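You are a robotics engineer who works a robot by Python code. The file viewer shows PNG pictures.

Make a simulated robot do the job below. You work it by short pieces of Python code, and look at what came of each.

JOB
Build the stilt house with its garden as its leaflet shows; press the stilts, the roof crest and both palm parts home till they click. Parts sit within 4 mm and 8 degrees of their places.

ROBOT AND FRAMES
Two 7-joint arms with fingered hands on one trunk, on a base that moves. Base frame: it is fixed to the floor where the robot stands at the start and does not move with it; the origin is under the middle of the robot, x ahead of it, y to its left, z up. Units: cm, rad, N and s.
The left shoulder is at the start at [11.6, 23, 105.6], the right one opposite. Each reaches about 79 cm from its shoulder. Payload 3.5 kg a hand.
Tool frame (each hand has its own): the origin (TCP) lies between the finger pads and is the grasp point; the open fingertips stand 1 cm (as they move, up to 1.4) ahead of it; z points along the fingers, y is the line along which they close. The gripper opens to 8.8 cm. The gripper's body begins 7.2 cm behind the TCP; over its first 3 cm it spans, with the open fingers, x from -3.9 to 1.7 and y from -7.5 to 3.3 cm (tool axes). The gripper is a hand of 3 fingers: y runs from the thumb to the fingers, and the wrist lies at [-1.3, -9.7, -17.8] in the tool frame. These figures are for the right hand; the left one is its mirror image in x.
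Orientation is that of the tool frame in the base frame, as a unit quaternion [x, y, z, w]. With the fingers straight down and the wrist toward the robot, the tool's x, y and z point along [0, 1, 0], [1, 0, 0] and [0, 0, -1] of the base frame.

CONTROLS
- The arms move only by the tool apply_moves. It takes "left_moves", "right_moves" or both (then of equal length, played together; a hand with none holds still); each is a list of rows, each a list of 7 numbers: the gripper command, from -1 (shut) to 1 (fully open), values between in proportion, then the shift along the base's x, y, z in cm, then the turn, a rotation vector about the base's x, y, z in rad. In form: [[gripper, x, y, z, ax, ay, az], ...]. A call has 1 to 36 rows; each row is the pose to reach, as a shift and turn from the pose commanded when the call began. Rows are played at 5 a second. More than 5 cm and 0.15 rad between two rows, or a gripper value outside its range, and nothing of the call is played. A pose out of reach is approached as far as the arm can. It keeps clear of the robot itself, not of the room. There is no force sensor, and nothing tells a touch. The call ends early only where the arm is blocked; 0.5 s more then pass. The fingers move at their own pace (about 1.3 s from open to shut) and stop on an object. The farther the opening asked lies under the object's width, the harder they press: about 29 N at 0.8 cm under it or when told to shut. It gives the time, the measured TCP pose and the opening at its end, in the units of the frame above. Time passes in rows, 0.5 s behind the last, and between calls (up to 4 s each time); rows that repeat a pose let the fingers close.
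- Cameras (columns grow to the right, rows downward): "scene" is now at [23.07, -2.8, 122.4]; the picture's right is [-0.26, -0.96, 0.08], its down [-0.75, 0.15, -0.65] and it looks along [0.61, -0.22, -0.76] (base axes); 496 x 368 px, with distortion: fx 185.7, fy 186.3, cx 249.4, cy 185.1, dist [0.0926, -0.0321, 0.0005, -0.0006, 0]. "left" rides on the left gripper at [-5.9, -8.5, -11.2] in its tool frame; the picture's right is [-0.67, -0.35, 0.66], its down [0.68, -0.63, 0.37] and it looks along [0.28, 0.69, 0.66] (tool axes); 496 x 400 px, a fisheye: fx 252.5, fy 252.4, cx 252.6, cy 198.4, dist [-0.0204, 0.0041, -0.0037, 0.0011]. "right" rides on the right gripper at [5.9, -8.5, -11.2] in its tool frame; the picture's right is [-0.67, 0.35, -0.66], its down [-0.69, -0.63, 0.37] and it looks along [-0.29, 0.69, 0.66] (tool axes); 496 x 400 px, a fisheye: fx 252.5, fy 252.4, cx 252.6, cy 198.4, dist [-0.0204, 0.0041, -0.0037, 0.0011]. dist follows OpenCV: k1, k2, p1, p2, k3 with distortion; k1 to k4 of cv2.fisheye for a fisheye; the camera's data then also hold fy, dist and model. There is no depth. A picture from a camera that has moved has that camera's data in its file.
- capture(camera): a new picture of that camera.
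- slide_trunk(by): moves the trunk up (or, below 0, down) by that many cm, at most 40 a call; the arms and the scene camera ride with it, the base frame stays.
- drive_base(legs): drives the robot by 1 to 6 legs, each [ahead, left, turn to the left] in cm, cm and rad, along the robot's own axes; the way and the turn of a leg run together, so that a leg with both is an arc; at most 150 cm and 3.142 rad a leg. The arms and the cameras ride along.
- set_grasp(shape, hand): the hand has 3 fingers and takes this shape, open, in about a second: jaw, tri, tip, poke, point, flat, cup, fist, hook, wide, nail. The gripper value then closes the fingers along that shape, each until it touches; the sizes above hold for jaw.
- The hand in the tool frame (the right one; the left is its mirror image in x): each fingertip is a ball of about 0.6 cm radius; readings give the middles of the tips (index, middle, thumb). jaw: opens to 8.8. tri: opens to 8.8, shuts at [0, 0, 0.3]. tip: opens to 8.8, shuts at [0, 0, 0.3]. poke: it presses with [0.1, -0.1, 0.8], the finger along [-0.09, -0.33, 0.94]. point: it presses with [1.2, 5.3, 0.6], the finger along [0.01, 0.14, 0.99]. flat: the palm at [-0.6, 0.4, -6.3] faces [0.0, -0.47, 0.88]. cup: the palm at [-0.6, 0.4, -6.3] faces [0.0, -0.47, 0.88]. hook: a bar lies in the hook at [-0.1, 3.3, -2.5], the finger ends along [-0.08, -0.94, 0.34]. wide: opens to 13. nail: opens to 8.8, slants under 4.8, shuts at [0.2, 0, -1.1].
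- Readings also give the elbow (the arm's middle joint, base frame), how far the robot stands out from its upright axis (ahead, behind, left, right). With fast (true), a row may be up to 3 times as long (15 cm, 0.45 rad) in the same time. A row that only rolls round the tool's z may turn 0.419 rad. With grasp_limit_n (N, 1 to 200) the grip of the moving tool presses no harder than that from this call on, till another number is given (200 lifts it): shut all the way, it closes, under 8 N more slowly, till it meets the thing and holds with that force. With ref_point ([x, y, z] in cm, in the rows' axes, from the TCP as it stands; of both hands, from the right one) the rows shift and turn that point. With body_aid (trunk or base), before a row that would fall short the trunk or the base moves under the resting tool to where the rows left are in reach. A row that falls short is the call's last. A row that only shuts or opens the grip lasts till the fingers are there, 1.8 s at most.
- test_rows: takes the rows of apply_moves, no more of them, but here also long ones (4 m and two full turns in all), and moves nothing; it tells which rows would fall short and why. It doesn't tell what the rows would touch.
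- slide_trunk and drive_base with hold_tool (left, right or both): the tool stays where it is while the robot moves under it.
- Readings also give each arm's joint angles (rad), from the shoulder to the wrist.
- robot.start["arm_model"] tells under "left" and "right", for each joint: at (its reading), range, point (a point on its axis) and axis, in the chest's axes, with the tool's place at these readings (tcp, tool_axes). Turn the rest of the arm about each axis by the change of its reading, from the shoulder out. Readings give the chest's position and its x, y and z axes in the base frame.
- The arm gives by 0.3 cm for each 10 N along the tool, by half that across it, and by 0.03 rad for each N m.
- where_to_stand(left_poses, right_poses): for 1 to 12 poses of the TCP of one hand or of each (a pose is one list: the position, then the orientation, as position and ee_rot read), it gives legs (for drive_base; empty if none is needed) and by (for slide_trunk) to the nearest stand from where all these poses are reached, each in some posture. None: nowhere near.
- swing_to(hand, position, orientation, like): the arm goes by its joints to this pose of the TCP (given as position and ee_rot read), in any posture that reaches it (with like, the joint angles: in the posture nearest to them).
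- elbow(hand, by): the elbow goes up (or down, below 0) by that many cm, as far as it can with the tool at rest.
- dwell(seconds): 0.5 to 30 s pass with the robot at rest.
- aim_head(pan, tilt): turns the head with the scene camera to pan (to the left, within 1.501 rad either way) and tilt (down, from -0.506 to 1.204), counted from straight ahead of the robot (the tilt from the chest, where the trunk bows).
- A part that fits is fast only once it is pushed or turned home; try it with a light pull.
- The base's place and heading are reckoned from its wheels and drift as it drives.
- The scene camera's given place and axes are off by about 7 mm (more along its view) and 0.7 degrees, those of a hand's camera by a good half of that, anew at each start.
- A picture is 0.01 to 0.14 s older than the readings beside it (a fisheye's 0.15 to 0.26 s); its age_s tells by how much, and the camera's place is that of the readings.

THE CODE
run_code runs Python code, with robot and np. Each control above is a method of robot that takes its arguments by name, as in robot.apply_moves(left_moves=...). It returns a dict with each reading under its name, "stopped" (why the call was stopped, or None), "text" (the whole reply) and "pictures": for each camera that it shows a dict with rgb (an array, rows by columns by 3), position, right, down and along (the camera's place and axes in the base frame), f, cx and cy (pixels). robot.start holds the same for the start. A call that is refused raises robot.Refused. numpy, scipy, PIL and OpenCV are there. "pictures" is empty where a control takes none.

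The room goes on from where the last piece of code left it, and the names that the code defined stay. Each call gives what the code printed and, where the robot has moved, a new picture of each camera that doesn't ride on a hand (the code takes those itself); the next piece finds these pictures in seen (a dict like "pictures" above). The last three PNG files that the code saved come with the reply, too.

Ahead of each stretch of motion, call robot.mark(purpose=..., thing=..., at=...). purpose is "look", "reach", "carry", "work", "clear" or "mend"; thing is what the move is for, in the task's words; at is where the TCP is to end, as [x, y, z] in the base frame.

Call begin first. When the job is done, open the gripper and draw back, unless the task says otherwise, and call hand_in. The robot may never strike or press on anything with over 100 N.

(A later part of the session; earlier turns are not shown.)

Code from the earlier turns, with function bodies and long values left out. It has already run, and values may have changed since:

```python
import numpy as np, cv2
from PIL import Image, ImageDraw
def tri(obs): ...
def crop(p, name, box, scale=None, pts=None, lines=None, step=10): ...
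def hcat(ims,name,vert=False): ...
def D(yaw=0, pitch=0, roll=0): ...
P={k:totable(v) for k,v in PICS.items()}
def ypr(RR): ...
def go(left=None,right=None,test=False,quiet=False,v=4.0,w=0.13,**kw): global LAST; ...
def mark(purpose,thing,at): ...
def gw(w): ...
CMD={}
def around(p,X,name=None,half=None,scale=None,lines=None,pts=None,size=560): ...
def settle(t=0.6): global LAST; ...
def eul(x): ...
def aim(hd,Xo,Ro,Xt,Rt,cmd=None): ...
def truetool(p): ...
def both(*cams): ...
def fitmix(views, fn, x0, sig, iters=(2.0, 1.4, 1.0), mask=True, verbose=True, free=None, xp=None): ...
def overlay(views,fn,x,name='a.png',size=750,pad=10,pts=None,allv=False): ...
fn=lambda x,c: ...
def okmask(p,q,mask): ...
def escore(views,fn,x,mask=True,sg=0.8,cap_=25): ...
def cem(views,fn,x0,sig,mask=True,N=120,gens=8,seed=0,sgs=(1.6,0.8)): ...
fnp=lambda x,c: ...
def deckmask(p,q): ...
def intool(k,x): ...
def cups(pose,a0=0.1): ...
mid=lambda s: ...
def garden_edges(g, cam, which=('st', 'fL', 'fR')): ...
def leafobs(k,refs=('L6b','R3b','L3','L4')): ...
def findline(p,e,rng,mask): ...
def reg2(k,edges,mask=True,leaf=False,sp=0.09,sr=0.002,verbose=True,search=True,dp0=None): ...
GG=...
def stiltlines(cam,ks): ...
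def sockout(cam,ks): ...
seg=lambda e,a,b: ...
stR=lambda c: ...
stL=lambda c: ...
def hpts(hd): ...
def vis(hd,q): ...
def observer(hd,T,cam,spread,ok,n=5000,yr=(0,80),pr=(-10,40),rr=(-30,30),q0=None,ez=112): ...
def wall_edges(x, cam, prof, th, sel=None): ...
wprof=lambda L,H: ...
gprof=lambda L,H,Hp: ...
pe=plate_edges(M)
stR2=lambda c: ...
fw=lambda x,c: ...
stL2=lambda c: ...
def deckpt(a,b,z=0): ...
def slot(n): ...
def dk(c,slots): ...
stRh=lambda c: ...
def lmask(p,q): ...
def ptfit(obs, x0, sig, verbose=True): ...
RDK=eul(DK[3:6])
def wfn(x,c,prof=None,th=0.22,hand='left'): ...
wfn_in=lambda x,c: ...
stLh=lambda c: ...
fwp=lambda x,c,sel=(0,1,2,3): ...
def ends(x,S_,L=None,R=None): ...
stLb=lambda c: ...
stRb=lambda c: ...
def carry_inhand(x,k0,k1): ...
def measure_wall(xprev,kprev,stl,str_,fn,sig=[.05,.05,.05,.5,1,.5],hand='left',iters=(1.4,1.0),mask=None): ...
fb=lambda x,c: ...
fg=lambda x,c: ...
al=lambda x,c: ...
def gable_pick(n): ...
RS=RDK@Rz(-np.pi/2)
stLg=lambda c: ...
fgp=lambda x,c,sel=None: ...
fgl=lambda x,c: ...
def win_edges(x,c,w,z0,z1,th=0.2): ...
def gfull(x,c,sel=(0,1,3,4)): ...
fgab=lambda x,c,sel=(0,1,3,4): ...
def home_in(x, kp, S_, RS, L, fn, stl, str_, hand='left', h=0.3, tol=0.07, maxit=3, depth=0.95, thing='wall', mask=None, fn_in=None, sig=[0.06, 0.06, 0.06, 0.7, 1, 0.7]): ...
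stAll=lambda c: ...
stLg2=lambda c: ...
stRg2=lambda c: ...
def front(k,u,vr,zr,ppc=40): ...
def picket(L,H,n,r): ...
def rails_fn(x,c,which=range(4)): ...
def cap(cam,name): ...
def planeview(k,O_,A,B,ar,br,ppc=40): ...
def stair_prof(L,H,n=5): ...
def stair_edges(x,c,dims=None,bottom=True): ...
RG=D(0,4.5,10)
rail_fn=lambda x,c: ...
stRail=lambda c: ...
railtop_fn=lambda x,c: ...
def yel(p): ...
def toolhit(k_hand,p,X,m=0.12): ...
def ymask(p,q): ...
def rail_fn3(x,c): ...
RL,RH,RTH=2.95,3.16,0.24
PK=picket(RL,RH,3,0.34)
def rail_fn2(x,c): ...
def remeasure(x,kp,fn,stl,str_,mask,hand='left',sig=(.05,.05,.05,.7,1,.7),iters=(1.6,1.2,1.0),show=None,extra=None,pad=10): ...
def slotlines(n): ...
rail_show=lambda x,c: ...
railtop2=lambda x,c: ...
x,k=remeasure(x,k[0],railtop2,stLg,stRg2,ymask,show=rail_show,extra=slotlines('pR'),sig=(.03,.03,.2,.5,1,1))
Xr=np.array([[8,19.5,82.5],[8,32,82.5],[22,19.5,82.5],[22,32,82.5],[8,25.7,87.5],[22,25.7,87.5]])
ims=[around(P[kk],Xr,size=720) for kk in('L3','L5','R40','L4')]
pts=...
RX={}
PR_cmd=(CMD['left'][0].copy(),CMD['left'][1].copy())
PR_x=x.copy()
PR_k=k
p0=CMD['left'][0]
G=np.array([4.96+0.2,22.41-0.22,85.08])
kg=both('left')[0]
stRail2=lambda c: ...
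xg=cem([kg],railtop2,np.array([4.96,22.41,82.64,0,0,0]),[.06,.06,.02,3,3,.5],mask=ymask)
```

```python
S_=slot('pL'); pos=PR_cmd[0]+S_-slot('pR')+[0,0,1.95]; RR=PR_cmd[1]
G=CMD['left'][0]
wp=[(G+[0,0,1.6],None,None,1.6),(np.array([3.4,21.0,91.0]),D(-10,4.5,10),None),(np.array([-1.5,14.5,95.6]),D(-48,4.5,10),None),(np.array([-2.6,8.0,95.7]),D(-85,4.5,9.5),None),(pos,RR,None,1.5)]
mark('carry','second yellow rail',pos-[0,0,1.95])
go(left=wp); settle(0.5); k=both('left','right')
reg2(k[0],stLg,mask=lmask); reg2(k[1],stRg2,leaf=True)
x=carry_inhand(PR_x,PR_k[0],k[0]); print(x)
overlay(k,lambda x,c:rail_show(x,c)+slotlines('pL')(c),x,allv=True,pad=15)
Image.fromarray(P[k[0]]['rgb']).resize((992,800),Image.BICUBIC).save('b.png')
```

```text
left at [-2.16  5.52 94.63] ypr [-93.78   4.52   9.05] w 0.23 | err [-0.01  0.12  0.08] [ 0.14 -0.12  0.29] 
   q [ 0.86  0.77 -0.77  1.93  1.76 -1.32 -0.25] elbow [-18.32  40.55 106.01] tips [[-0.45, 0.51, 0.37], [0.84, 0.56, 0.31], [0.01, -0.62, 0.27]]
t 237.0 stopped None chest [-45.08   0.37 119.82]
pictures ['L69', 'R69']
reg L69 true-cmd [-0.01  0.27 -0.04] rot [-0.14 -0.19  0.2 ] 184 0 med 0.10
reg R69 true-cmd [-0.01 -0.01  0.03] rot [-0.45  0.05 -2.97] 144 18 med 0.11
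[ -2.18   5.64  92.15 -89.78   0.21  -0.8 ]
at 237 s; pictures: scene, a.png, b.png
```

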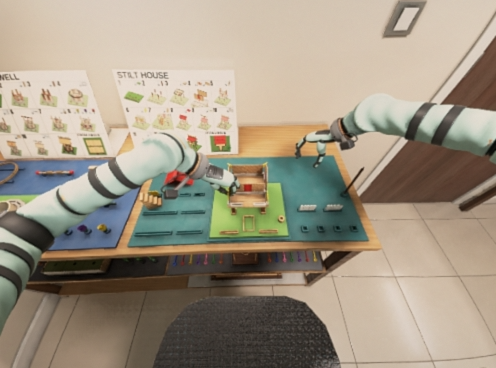

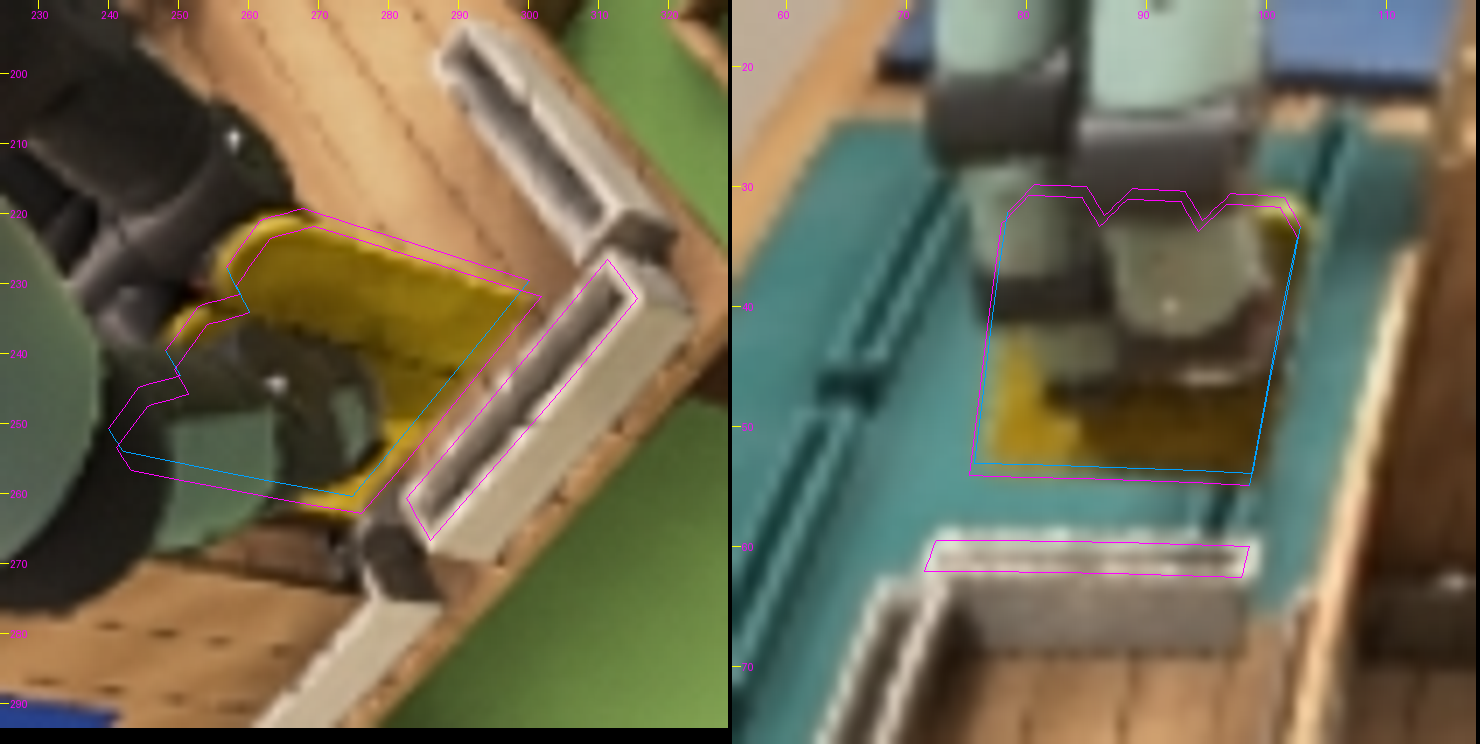

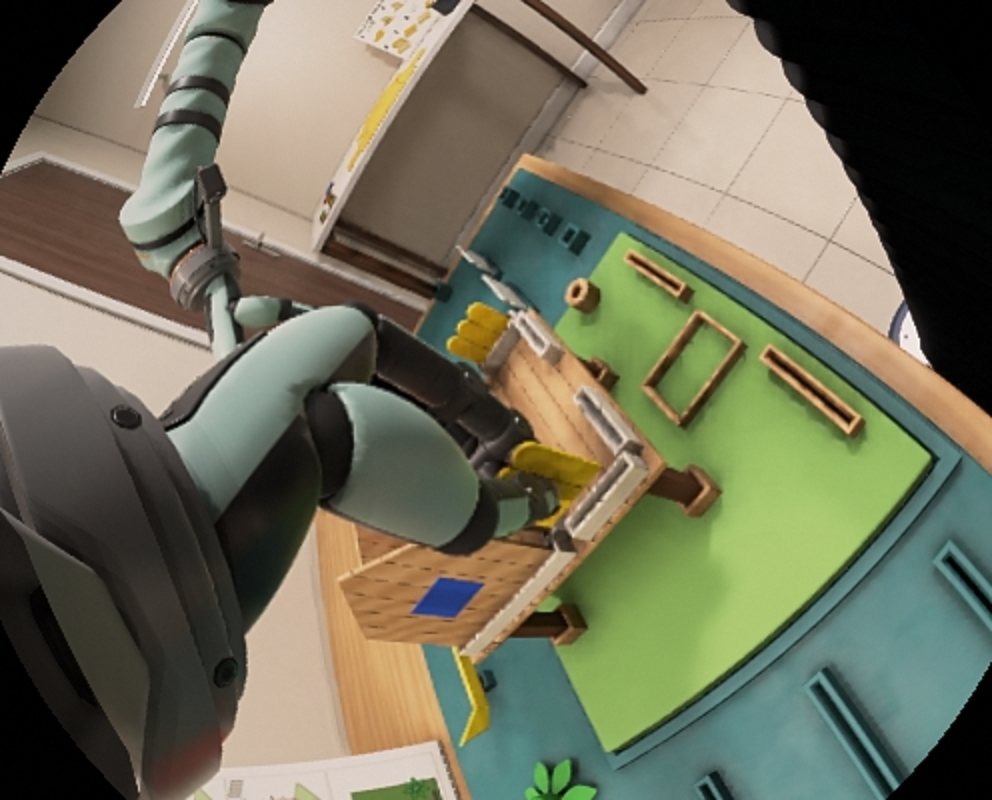

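```python
xa=cem(k,rail_fn2,x,[.1,.08,.08,2,3,2],mask=ymask,N=150,gens=10); print(xa)
xb=fitmix(k,rail_fn2,xa,[.1,.1,.1,3,4,3],iters=(1.3,1.0),mask=ymask)
overlay(k,lambda x,c:rail_show(x,c)+slotlines('pL')(c),xb,allv=True,pad=8); ends(xb,S_,2.95,RS)
```

```text
[ -2.04   5.65  92.21 -87.05   0.32  -0.84]
[-2.071, 5.639, 92.209, -90.241, 2.811, -0.846] 
  +- [0.02, 0.01, 0.01, 0.8, 0.59, 0.52] 
   {'L69': (24, 0.11), 'R69': (11, 0.12)} {}
ends [array([-0.03,  1.73,  1.01]), array([-0.05, -1.22,  1.05])] tilt 2.8108319502988373
at 237 s; pictures: a.png
```

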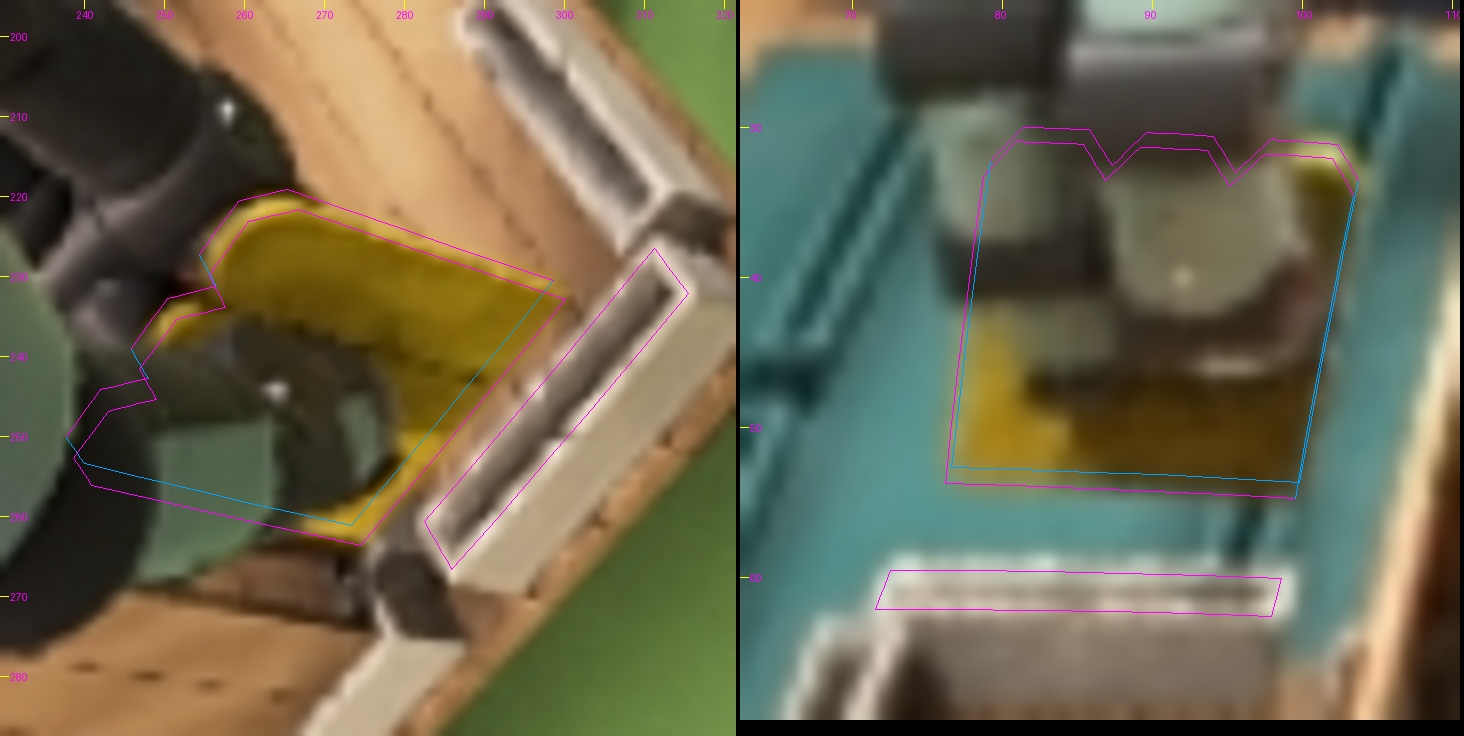

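```python
x=xb.copy()
pos,RR=aim('left',x[:3],eul(x[3:]),S_+[0.04,0,0.3],RS@eul([0,1.0,0])); print(pos-CMD['left'][0],ypr(RR))
mark('carry','second yellow rail',pos-[0,0,1.25])
go(left=[(pos+[0,0,0.3],RR,None),(pos,RR,None)],quiet=True)
x,k=remeasure(x,k[0],rail_fn2,stLg,stRg2,ymask,show=rail_show,extra=slotlines('pL')); ends(x,S_,RL,RS)
```

```text
[-0.25  0.03 -0.72] [-93.61   6.4    9.84]
pictures ['L70', 'R70']
reg L70 true-cmd [-0.13  0.2   0.02] rot [1.64 1.53 1.58] 180 0 med 0.13
reg R70 true-cmd [-0.01  0.    0.02] rot [-0.39  0.19 -2.79] 145 18 med 0.11
[-2.392, 5.517, 91.559, -89.498, 1.278, -0.003] 
  +- [0.02, 0.02, 0.02, 0.56, 0.84, 0.46] 
   {'L70': (24, 0.17), 'R70': (11, 0.38)} {}
vs carried [ 0.01 -0.02  0.01  0.23  0.14  0.08]
ends [array([0.08, 1.41, 0.38]), array([ 0.09, -1.54,  0.38])] tilt 1.2781018958595418
at 239 s; pictures: scene, a.png
```

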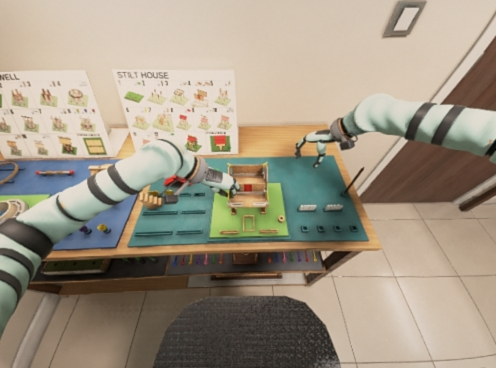

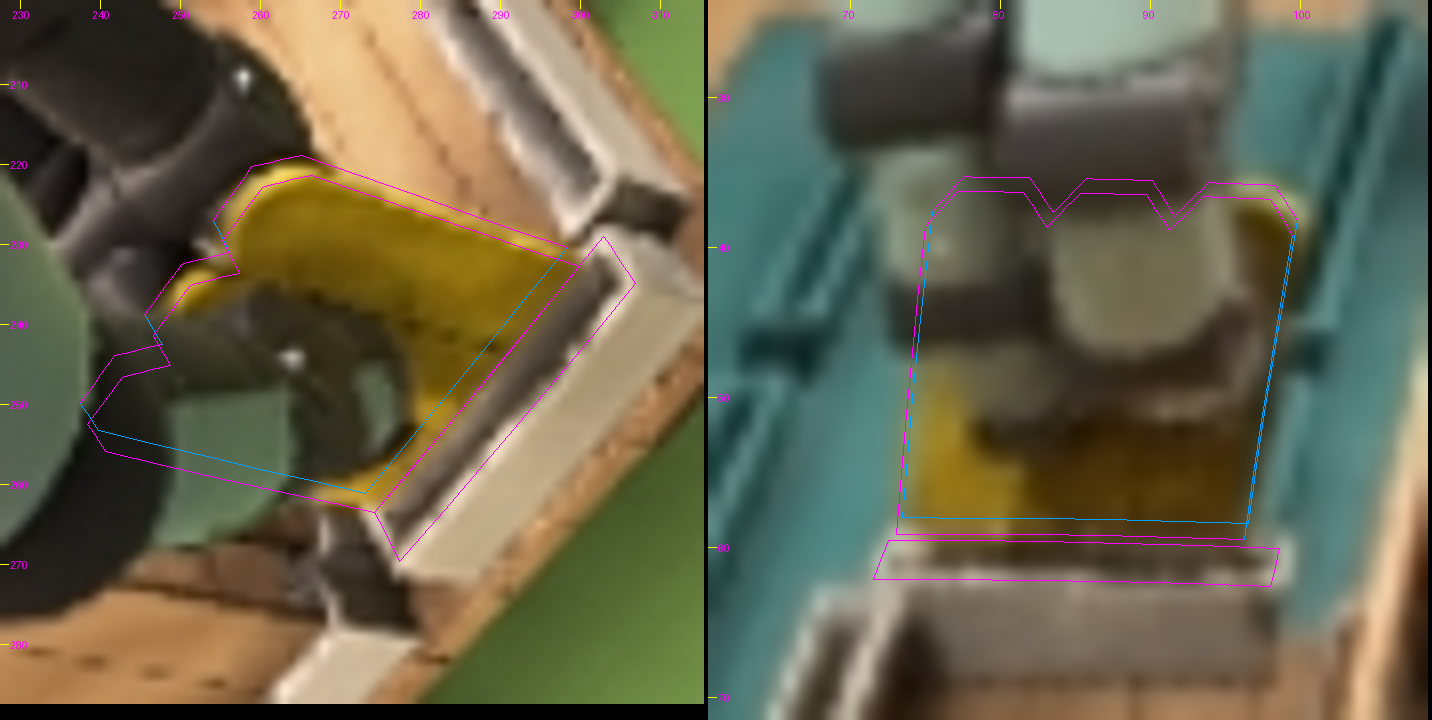

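```python
def insert(x,S_,thing,depth=0.92,gain=0.9,hand='left',off=(0,0,0)):
    d=S_+np.array(off)+[0,0,0.2]-x[:3]; d[:2]*=gain; pos=CMD[hand][0]+d
    mark('carry',thing,pos-[0,0,0.2+depth])
    go(**{hand:[(pos,None,None),(pos-[0,0,0.45],None,None),(pos-[0,0,0.2+depth],None,None)]},quiet=True)
insert(x,S_,'second yellow rail',off=(0.02,0,0))
x,k=remeasure(x,k[0],railtop2,stLg,stRg2,ymask,show=rail_show,extra=slotlines('pL'),sig=(.03,.03,.2,.5,1,1)); ends(x,S_,RL,RS)
```

```text
pictures ['L71', 'R71']
reg L71 true-cmd [-0.07  0.26 -0.  ] rot [ 1.05 -0.06 -0.26] 166 0 med 0.11
reg R71 true-cmd [-0.04 -0.01  0.04] rot [-0.62 -0.24 -2.99] 146 18 med 0.13
[-2.299, 5.633, 90.26, -89.33, 1.307, 0.071] 
  +- [0.02, 0.03, 0.06, 0.49, 0.9, 0.65] 
   {'L71': (17, 0.12)} {}
vs carried [-0.04 -0.02  0.02  0.14  0.05 -0.  ]
ends [array([-0.04,  1.51, -0.92]), array([-0.03, -1.44, -0.93])] tilt 1.307439832692435
at 240 s; pictures: scene, a.png
```

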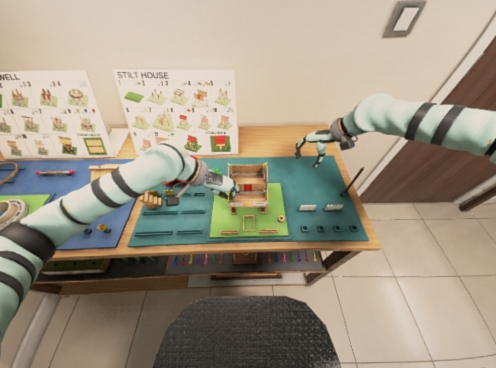

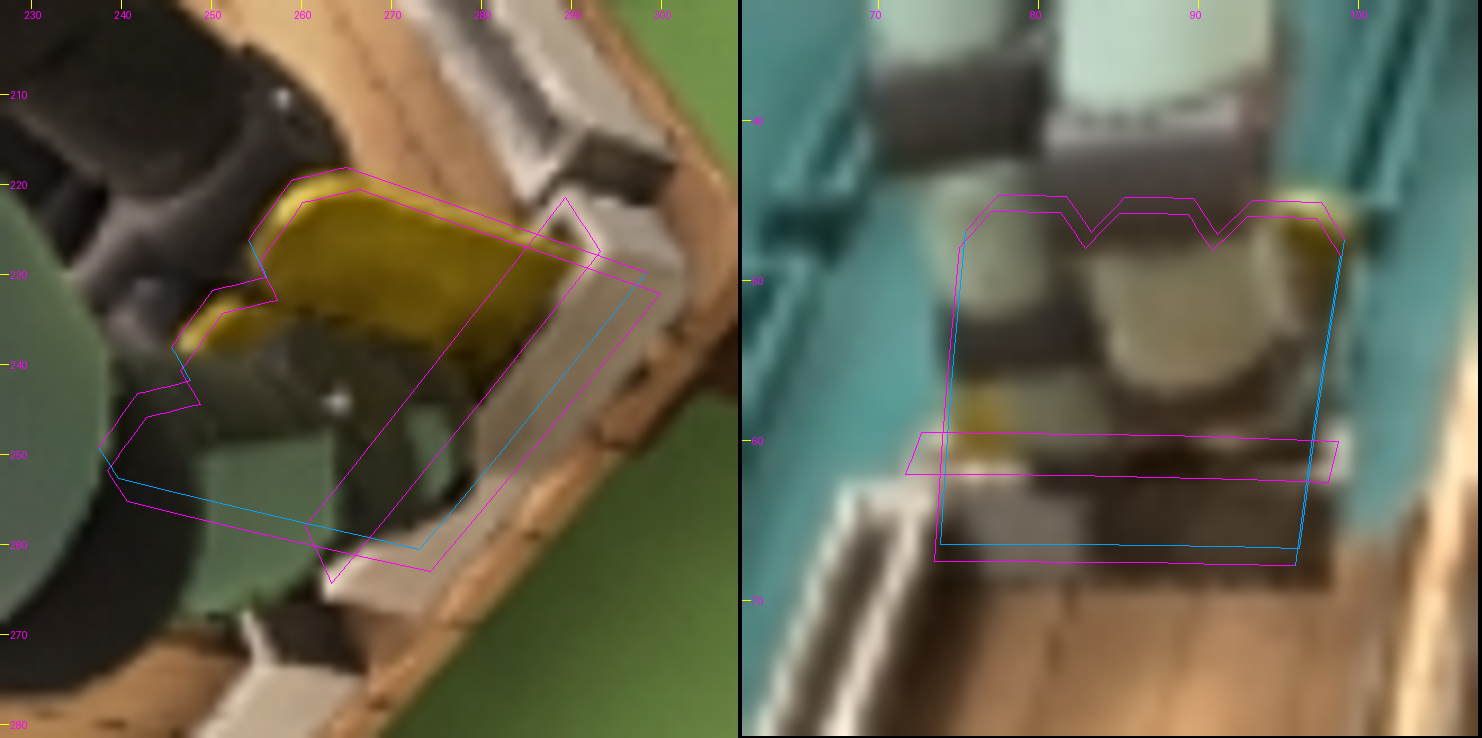

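```python
p0=CMD['left'][0]; RG3=D(0,7,5)
G=np.array([4.96+0.1,27.42-0.22,85.1])
mark('clear','second yellow rail',p0+[0,0,3.2])
go(left=[(None,None,gw(1.6),None,2),(p0+[-0.2,0,3.2],None,None,2)],quiet=True)
mark('reach','third yellow rail',G)
go(left=[(np.array([-2.4,10.0,96.0]),D(-75,6,9),None),(np.array([0.0,18.5,95.0]),D(-38,6.5,7),None),(np.array([4.2,26.0,91.5]),D(-5,7,5),None),(G+[0,0,2.8],RG3,None,3),(G,RG3,gw(1.5),1.5),(None,None,-1.0)],grasp_limit_n=8)
kg=both('left')[0]
reg2(kg,lambda c:[seg(pe[3],0.5,1)],mask=lmask,leaf=True,search=False)
xg=cem([kg],railtop2,np.array([4.96,27.42,82.64,0,0,0]),[.06,.06,.02,3,3,.5],mask=ymask); print(xg)
overlay([kg],rail_show,xg,allv=True,pad=70)
```

```text
left at [ 4.96 27.27 85.15] ypr [0.3  7.01 5.24] w 0.01 | err [-0.1   0.07  0.05] [ 0.24 -0.01  0.33] 
   q [ 0.41  0.85 -0.55  1.94  0.68 -1.41  1.24] elbow [-29.19  45.15 100.4 ] tips [[-0.56, 0.12, 0.26], [0.93, 0.35, 0.38], [0.0, -0.79, 0.28]]
t 247.2 stopped None chest [-45.19   0.48 119.78]
pictures ['L72']
reg L72 true-cmd [-0.15  0.05 -0.08] rot [ 1.06 -1.77 -3.08] 3 17 med 0.14
[ 4.89 27.4  82.63 -3.05 -0.21  0.05]
at 247 s; pictures: scene, a.png
```

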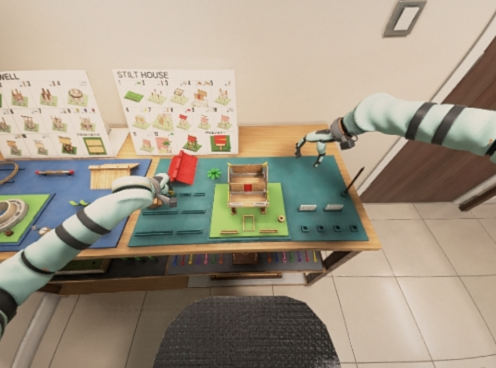

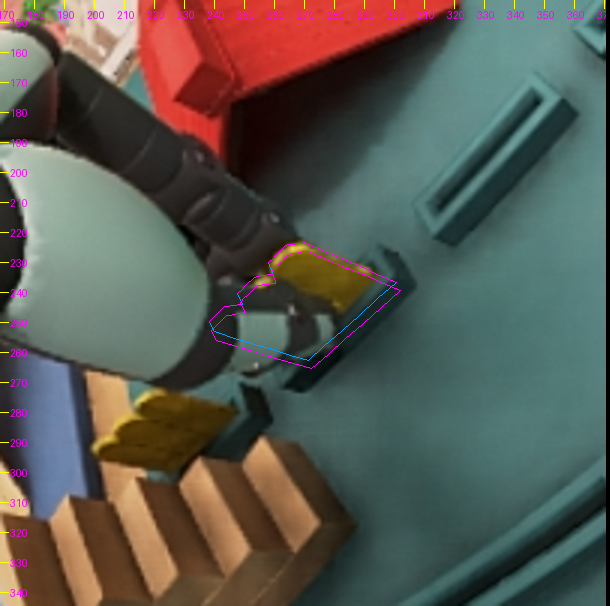

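```python
S_=slot('fR'); G=CMD['left'][0]
xg0=np.array([xg[0],xg[1],82.66,3.5,0,0])
pos,RR=aim('left',xg0[:3],eul(xg0[3:]),S_+[0,0,1.0],RDK); print(pos,ypr(RR))
wp=[(G+[0,0,1.6],None,None,1.6),(np.array([3.4,24.5,91.0]),None,None),(np.array([-3.6,13.5,96.2]),RR,None),(np.array([-4.7,2.5,96.3]),RR,None),(pos+[-0.2,0.8,0.9],RR,None),(pos,RR,None,1.5)]
go(left=wp,test=True)
mark('carry','third yellow rail',pos-[0,0,1.95])
go(left=wp); settle(0.5); k=both('left','right')
stF=lambda c: dk(c,('fL','fR'))[0:0]+[e for n in('fL','fR') for e in dk(c,(n,))[-4:]]+garden_edges(GG,c,('fR','st'))+[seg(pe[1],0.0,1)]
Image.fromarray(P[k[0]]['rgb']).resize((992,800),Image.BICUBIC).save('b.png')
crop(P[k[1]],'c.png',(0,0,200,200),5)
```

```text
[-3.9  -3.73 94.62] [-3.17  6.93  5.02]
13 rows: every row is in reach
left fingertips at the last pose, as now bent (base frame): [[65.3, -31.4, 94.3], [65.2, -29.9, 94.4], [64.2, -31.0, 94.3]]
left at [-3.83 -3.63 94.87] ypr [-2.95  7.25  5.02] w 0.01 | err [0.07 0.1  0.25] [-0.01 -0.32  0.22] 
   q [ 0.77  0.07 -0.89  1.97  0.88 -2.55  1.98] elbow [-20.55  21.38  97.22] tips [[-0.54, 0.48, 0.32], [0.96, 0.47, 0.29], [-0.07, -0.55, 0.2]]
t 251.0 stopped None chest [-44.99   0.37 119.9 ]
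pictures ['L73', 'R73']
at 252 s; pictures: scene, b.png, c.png
```

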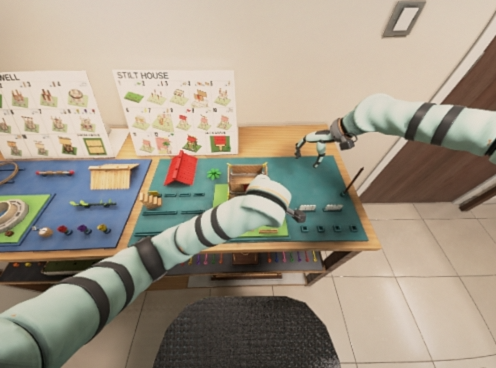

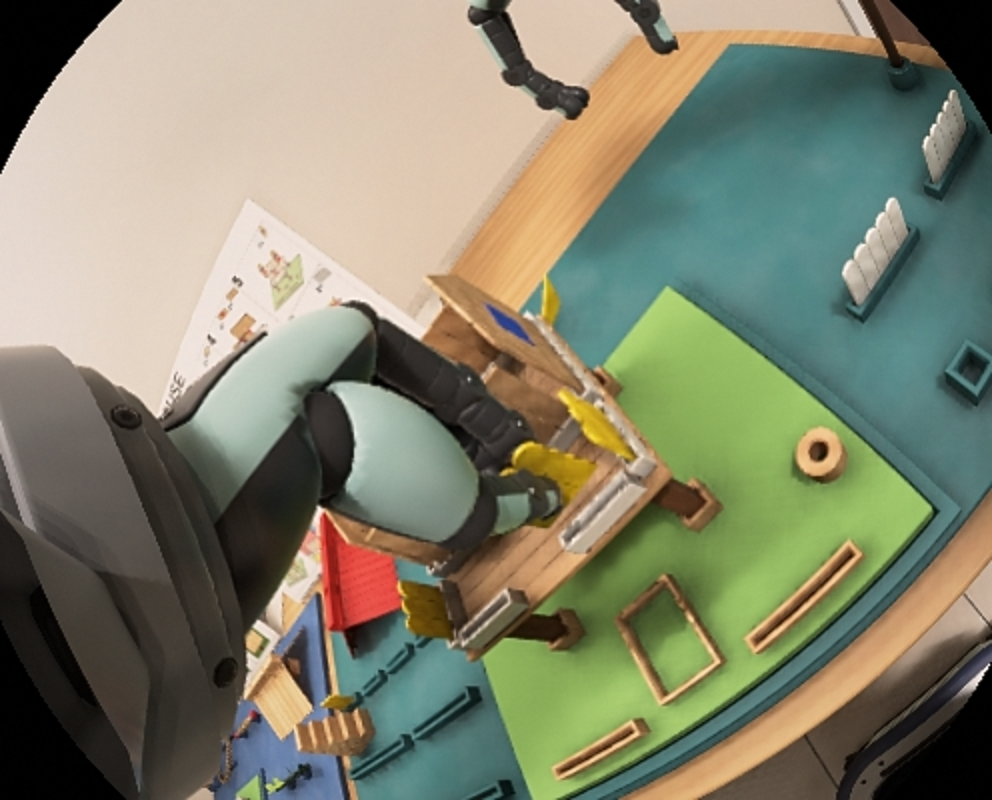

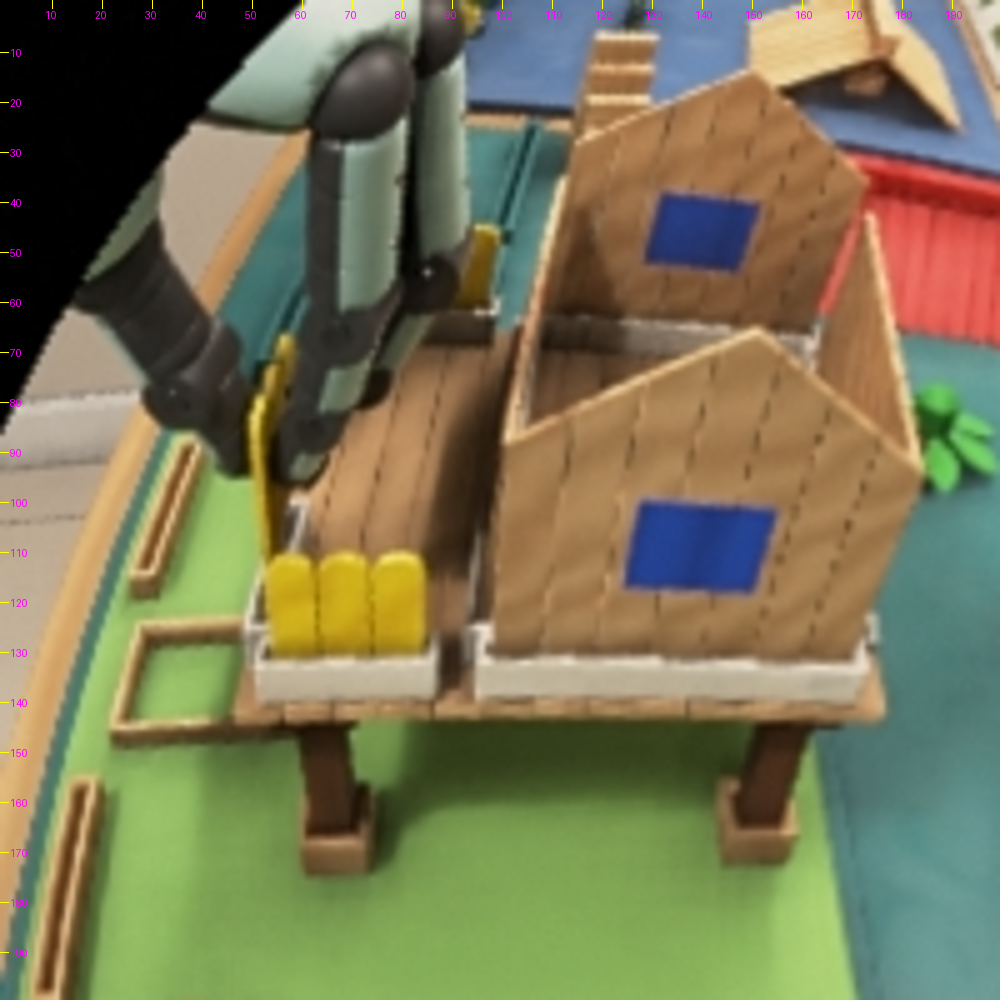

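```python
stF=lambda c: dk(c,('fL','fR'))+garden_edges(GG,c,('fL','fR','st'))+[seg(pe[1],0,1),seg(pe[2],0,0.6)]+sockout(c,['NR'])
stRF=lambda c: stR2(c)+garden_edges(GG,c,('st',))
reg2(k[0],stF,mask=lmask); reg2(k[1],stRF,leaf=True)
Tp,TR=truetool(P[k[0]]); 
x=carry_inhand(xg0,kg,k[0]); print(x)
def rail_fnF(x,c):
    ed=wall_edges(x,c,PK,RTH)
    if c['cam']=='left': return ed
    R_=eul(x[3:6]); return [e for e in ed if ((e[0]+e[1])/2-x[:3])@R_[:,1]<-0.6 or (e[0][2]+e[1][2])/2>x[2]+2.7]
xa=cem(k,rail_fnF,x,[.1,.08,.08,2,3,2],mask=ymask,N=150,gens=10); print(xa)
xb=fitmix(k,rail_fnF,xa,[.1,.1,.1,3,4,3],iters=(1.3,1.0),mask=ymask)
overlay(k,lambda x,c:rail_show(x,c)+slotlines('fR')(c),xb,allv=True,pad=8); ends(xb,S_,2.95,RDK)
```

```text
reg L73 true-cmd [-0.21  0.03  0.13] rot [-0.95  0.7   0.23] 172 0 med 0.10
reg R73 true-cmd [-0.01 -0.09  0.02] rot [-0.5   0.2  -2.41] 127 18 med 0.16
[-4.13 -3.56 92.38  0.36  0.06 -0.18]
[-3.89 -3.65 92.35  2.85 -1.92 -3.97]
[-3.865, -3.647, 92.4, 2.287, -2.55, -3.774] 
  +- [0.01, 0.01, 0.01, 0.41, 0.3, 0.42] 
   {'L73': (31, 0.2), 'R73': (32, 0.27)} {}
ends [array([0.15, 1.35, 1.12]), array([ 0.25, -1.59,  1.32])] tilt -2.5500838264030365
at 252 s; pictures: a.png
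```

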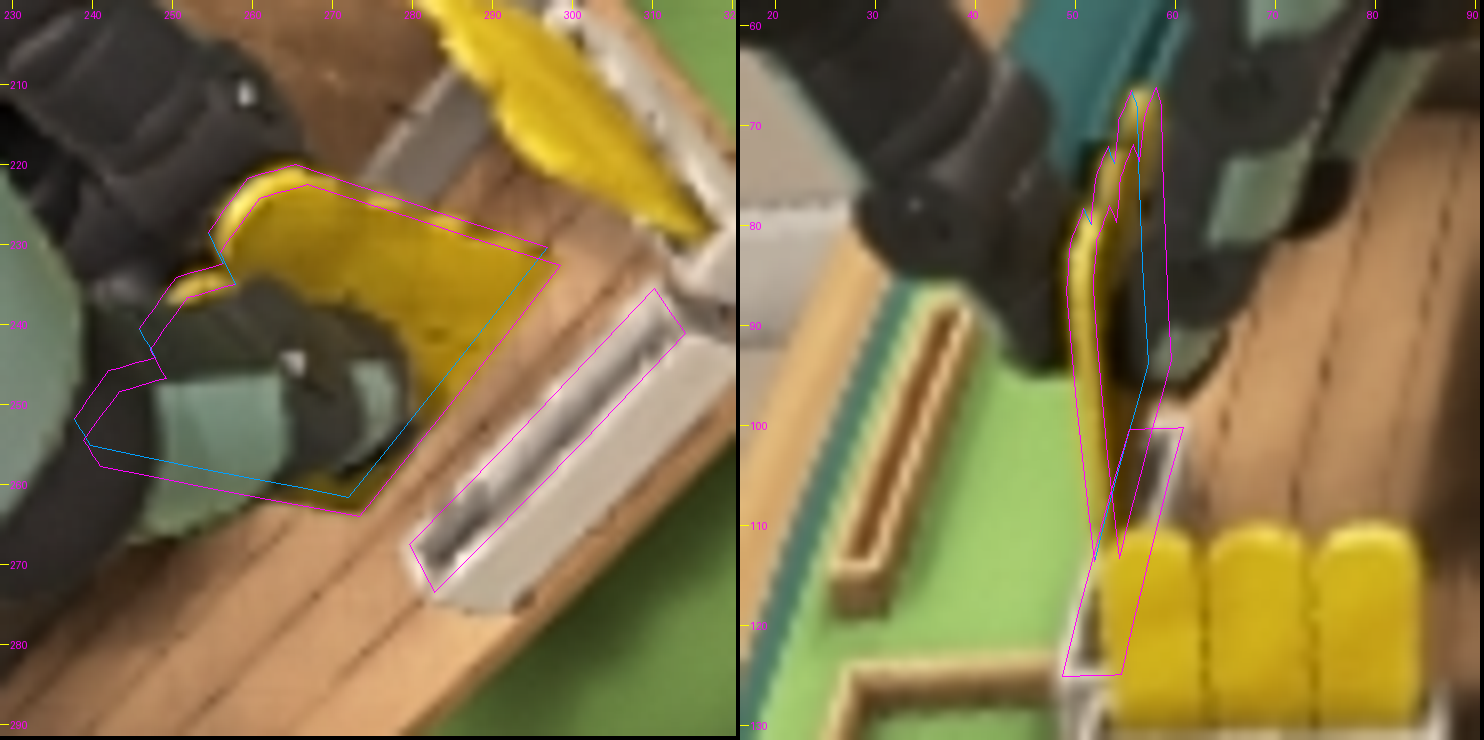

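```python
x=xb.copy()
pos,RR=aim('left',x[:3],eul(x[3:]),S_+[0.03,0,0.32],RDK@eul([0,-0.7,0])); print(pos-CMD['left'][0],ypr(RR))
mark('carry','third yellow rail',pos-[0,0,1.25])
go(left=[(pos+[0,0,0.3],RR,None),(pos,RR,None)],quiet=True)
x,k=remeasure(x,k[0],rail_fnF,stF,stRF,ymask,show=rail_show,extra=slotlines('fR')); ends(x,S_,RL,RDK)
```

```text
[-0.1  -0.02 -0.91] [-5.38  4.64  8.62]
pictures ['L74', 'R74']
reg L74 true-cmd [-0.2   0.1   0.09] rot [-0.53  1.31  1.17] 170 0 med 0.10
reg R74 true-cmd [ 0.   -0.1   0.02] rot [-0.29  0.28 -2.52] 119 18 med 0.11
[-4.065, -3.45, 91.455, 0.531, -0.114, -0.044] 
  +- [0.01, 0.01, 0.01, 0.39, 0.3, 0.4] 
   {'L74': (27, 0.19), 'R74': (27, 0.24)} {}
vs carried [-0.02  0.01  0.    0.29  0.15  0.04]
ends [array([-0.  ,  1.55,  0.27]), array([ 0.01, -1.4 ,  0.28])] tilt -0.11390652261198912
at 253 s; pictures: scene, a.png
```

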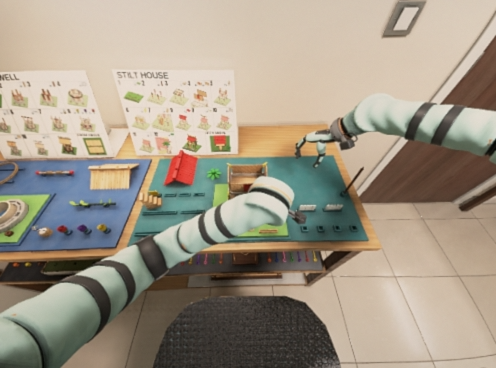

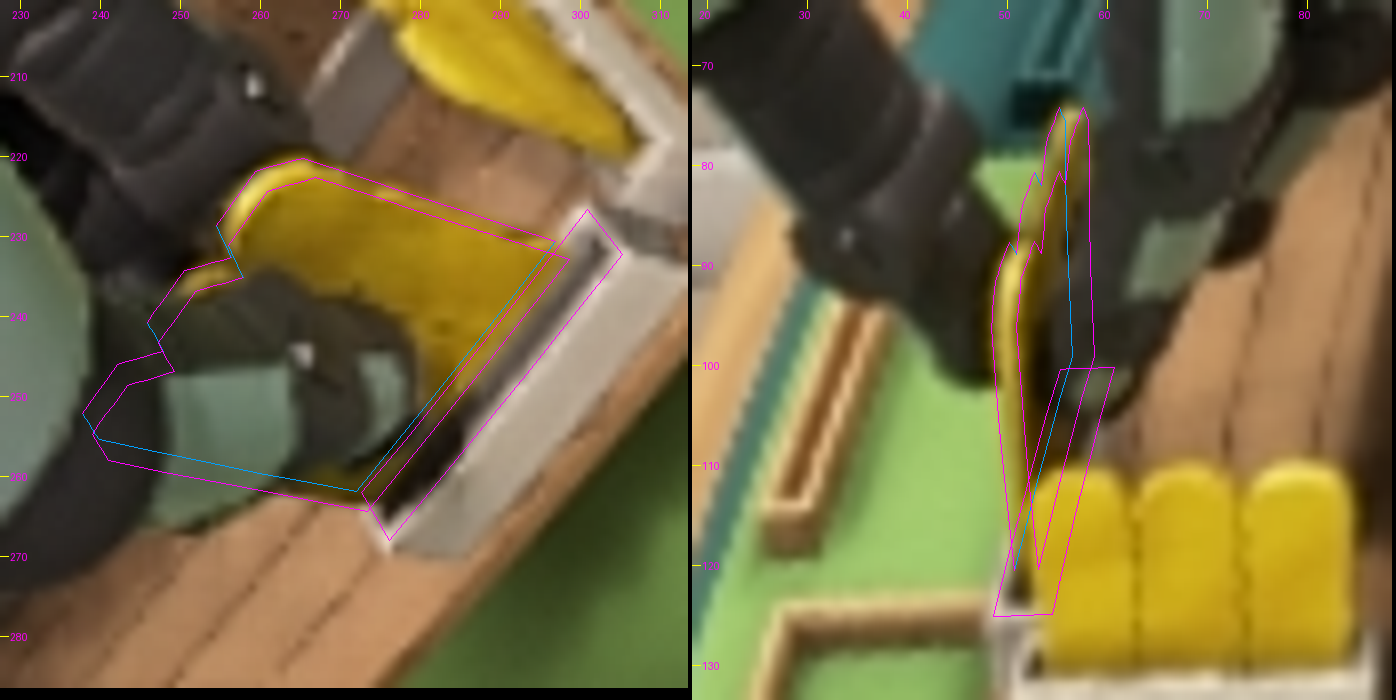

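```python
insert(x,S_,'third yellow rail',gain=1.0)
def railtopF(x,c):
    ed=[e for e in wall_edges(x,c,[(b,max(z,1.0)) for b,z in PK],RTH) if max(e[0][2],e[1][2])>x[2]+1.2]
    if c['cam']=='left': return ed
    return [e for e in ed if (e[0][2]+e[1][2])/2>x[2]+2.7]
x,k=remeasure(x,k[0],railtopF,stF,stRF,ymask,show=rail_show,extra=slotlines('fR'),sig=(.03,.03,.2,.5,1,1)); ends(x,S_,RL,RDK)
```

```text
pictures ['L75', 'R75']
reg L75 true-cmd [-0.24 -0.01  0.1 ] rot [-0.77  1.05 -0.03] 164 0 med 0.10
reg R75 true-cmd [-0.01 -0.07  0.03] rot [-0.86 -0.12 -2.84] 119 18 med 0.12
[-4.103, -3.638, 90.287, 0.446, -0.123, -0.245] 
  +- [0.03, 0.02, 0.02, 0.42, 0.5, 0.58] 
   {'L75': (15, 0.26), 'R75': (12, 0.17)} {}
vs carried [ 0.01 -0.01  0.01 -0.08 -0.   -0.21]
ends [array([-0.04,  1.36, -0.9 ]), array([-0.03, -1.59, -0.89])] tilt -0.12257973305129181
at 254 s; pictures: scene, a.png
```

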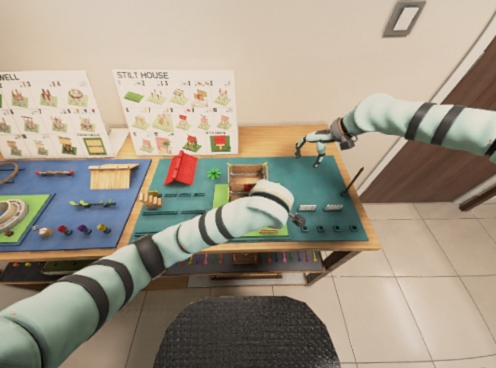

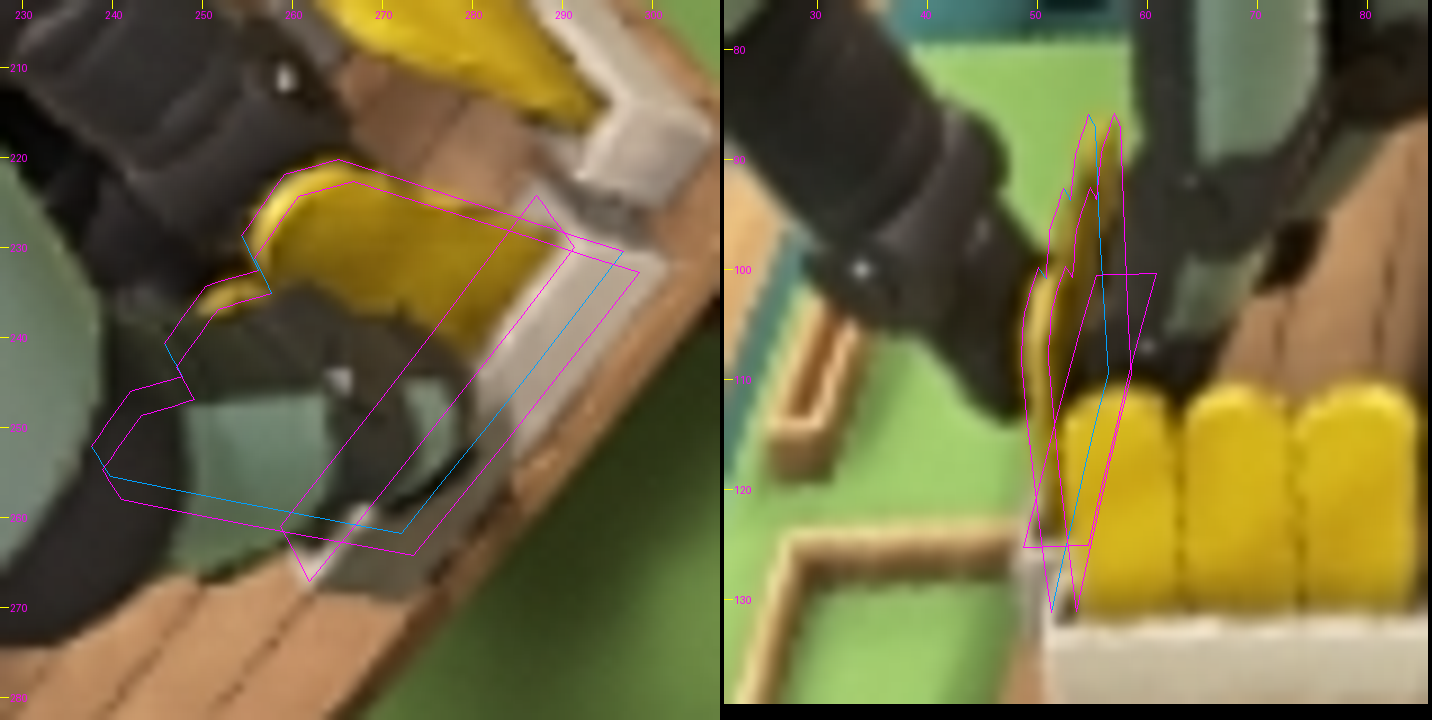

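```python
def sphere_outline(p,c,r):
    d=c-p['position']; n=np.linalg.norm(d); d/=n; a=np.cross(d,[0,0,1.]); a/=np.linalg.norm(a); b=np.cross(d,a); t=np.linspace(0,2*np.pi,25)
    return c+r*(np.cos(t)[:,None]*a+np.sin(t)[:,None]*b)
TH=np.array([[-0.05,-0.6,0.3,0.65],[-0.05,-1.25,-0.7,0.78],[-0.05,-1.6,-1.8,0.85],[-0.05,-1.9,-2.9,1.05],[-0.05,-1.9,-4.2,1.35],[-0.05,-1.8,-5.6,1.5]])
def showsph(kt,views,SP,boxes,name='a.png'):
    Tp,TR=truetool(P[kt]); ims=[]
    for kk,b in zip(views,boxes):
        ims.append(crop(P[kk],None,b,int(750/(b[2]-b[0])),lines=[sphere_outline(P[kk],Tp+TR@s[:3],s[3]) for s in SP]))
    hcat(ims,name)
showsph('L73',['L73','R73'],TH,[(140,160,300,320),(0,0,120,120)])
showsph('L75',['L75','R75'],TH,[(140,160,300,320),(0,10,120,130)],'b.png')
```

```text
at 254 s; pictures: a.png, b.png
```

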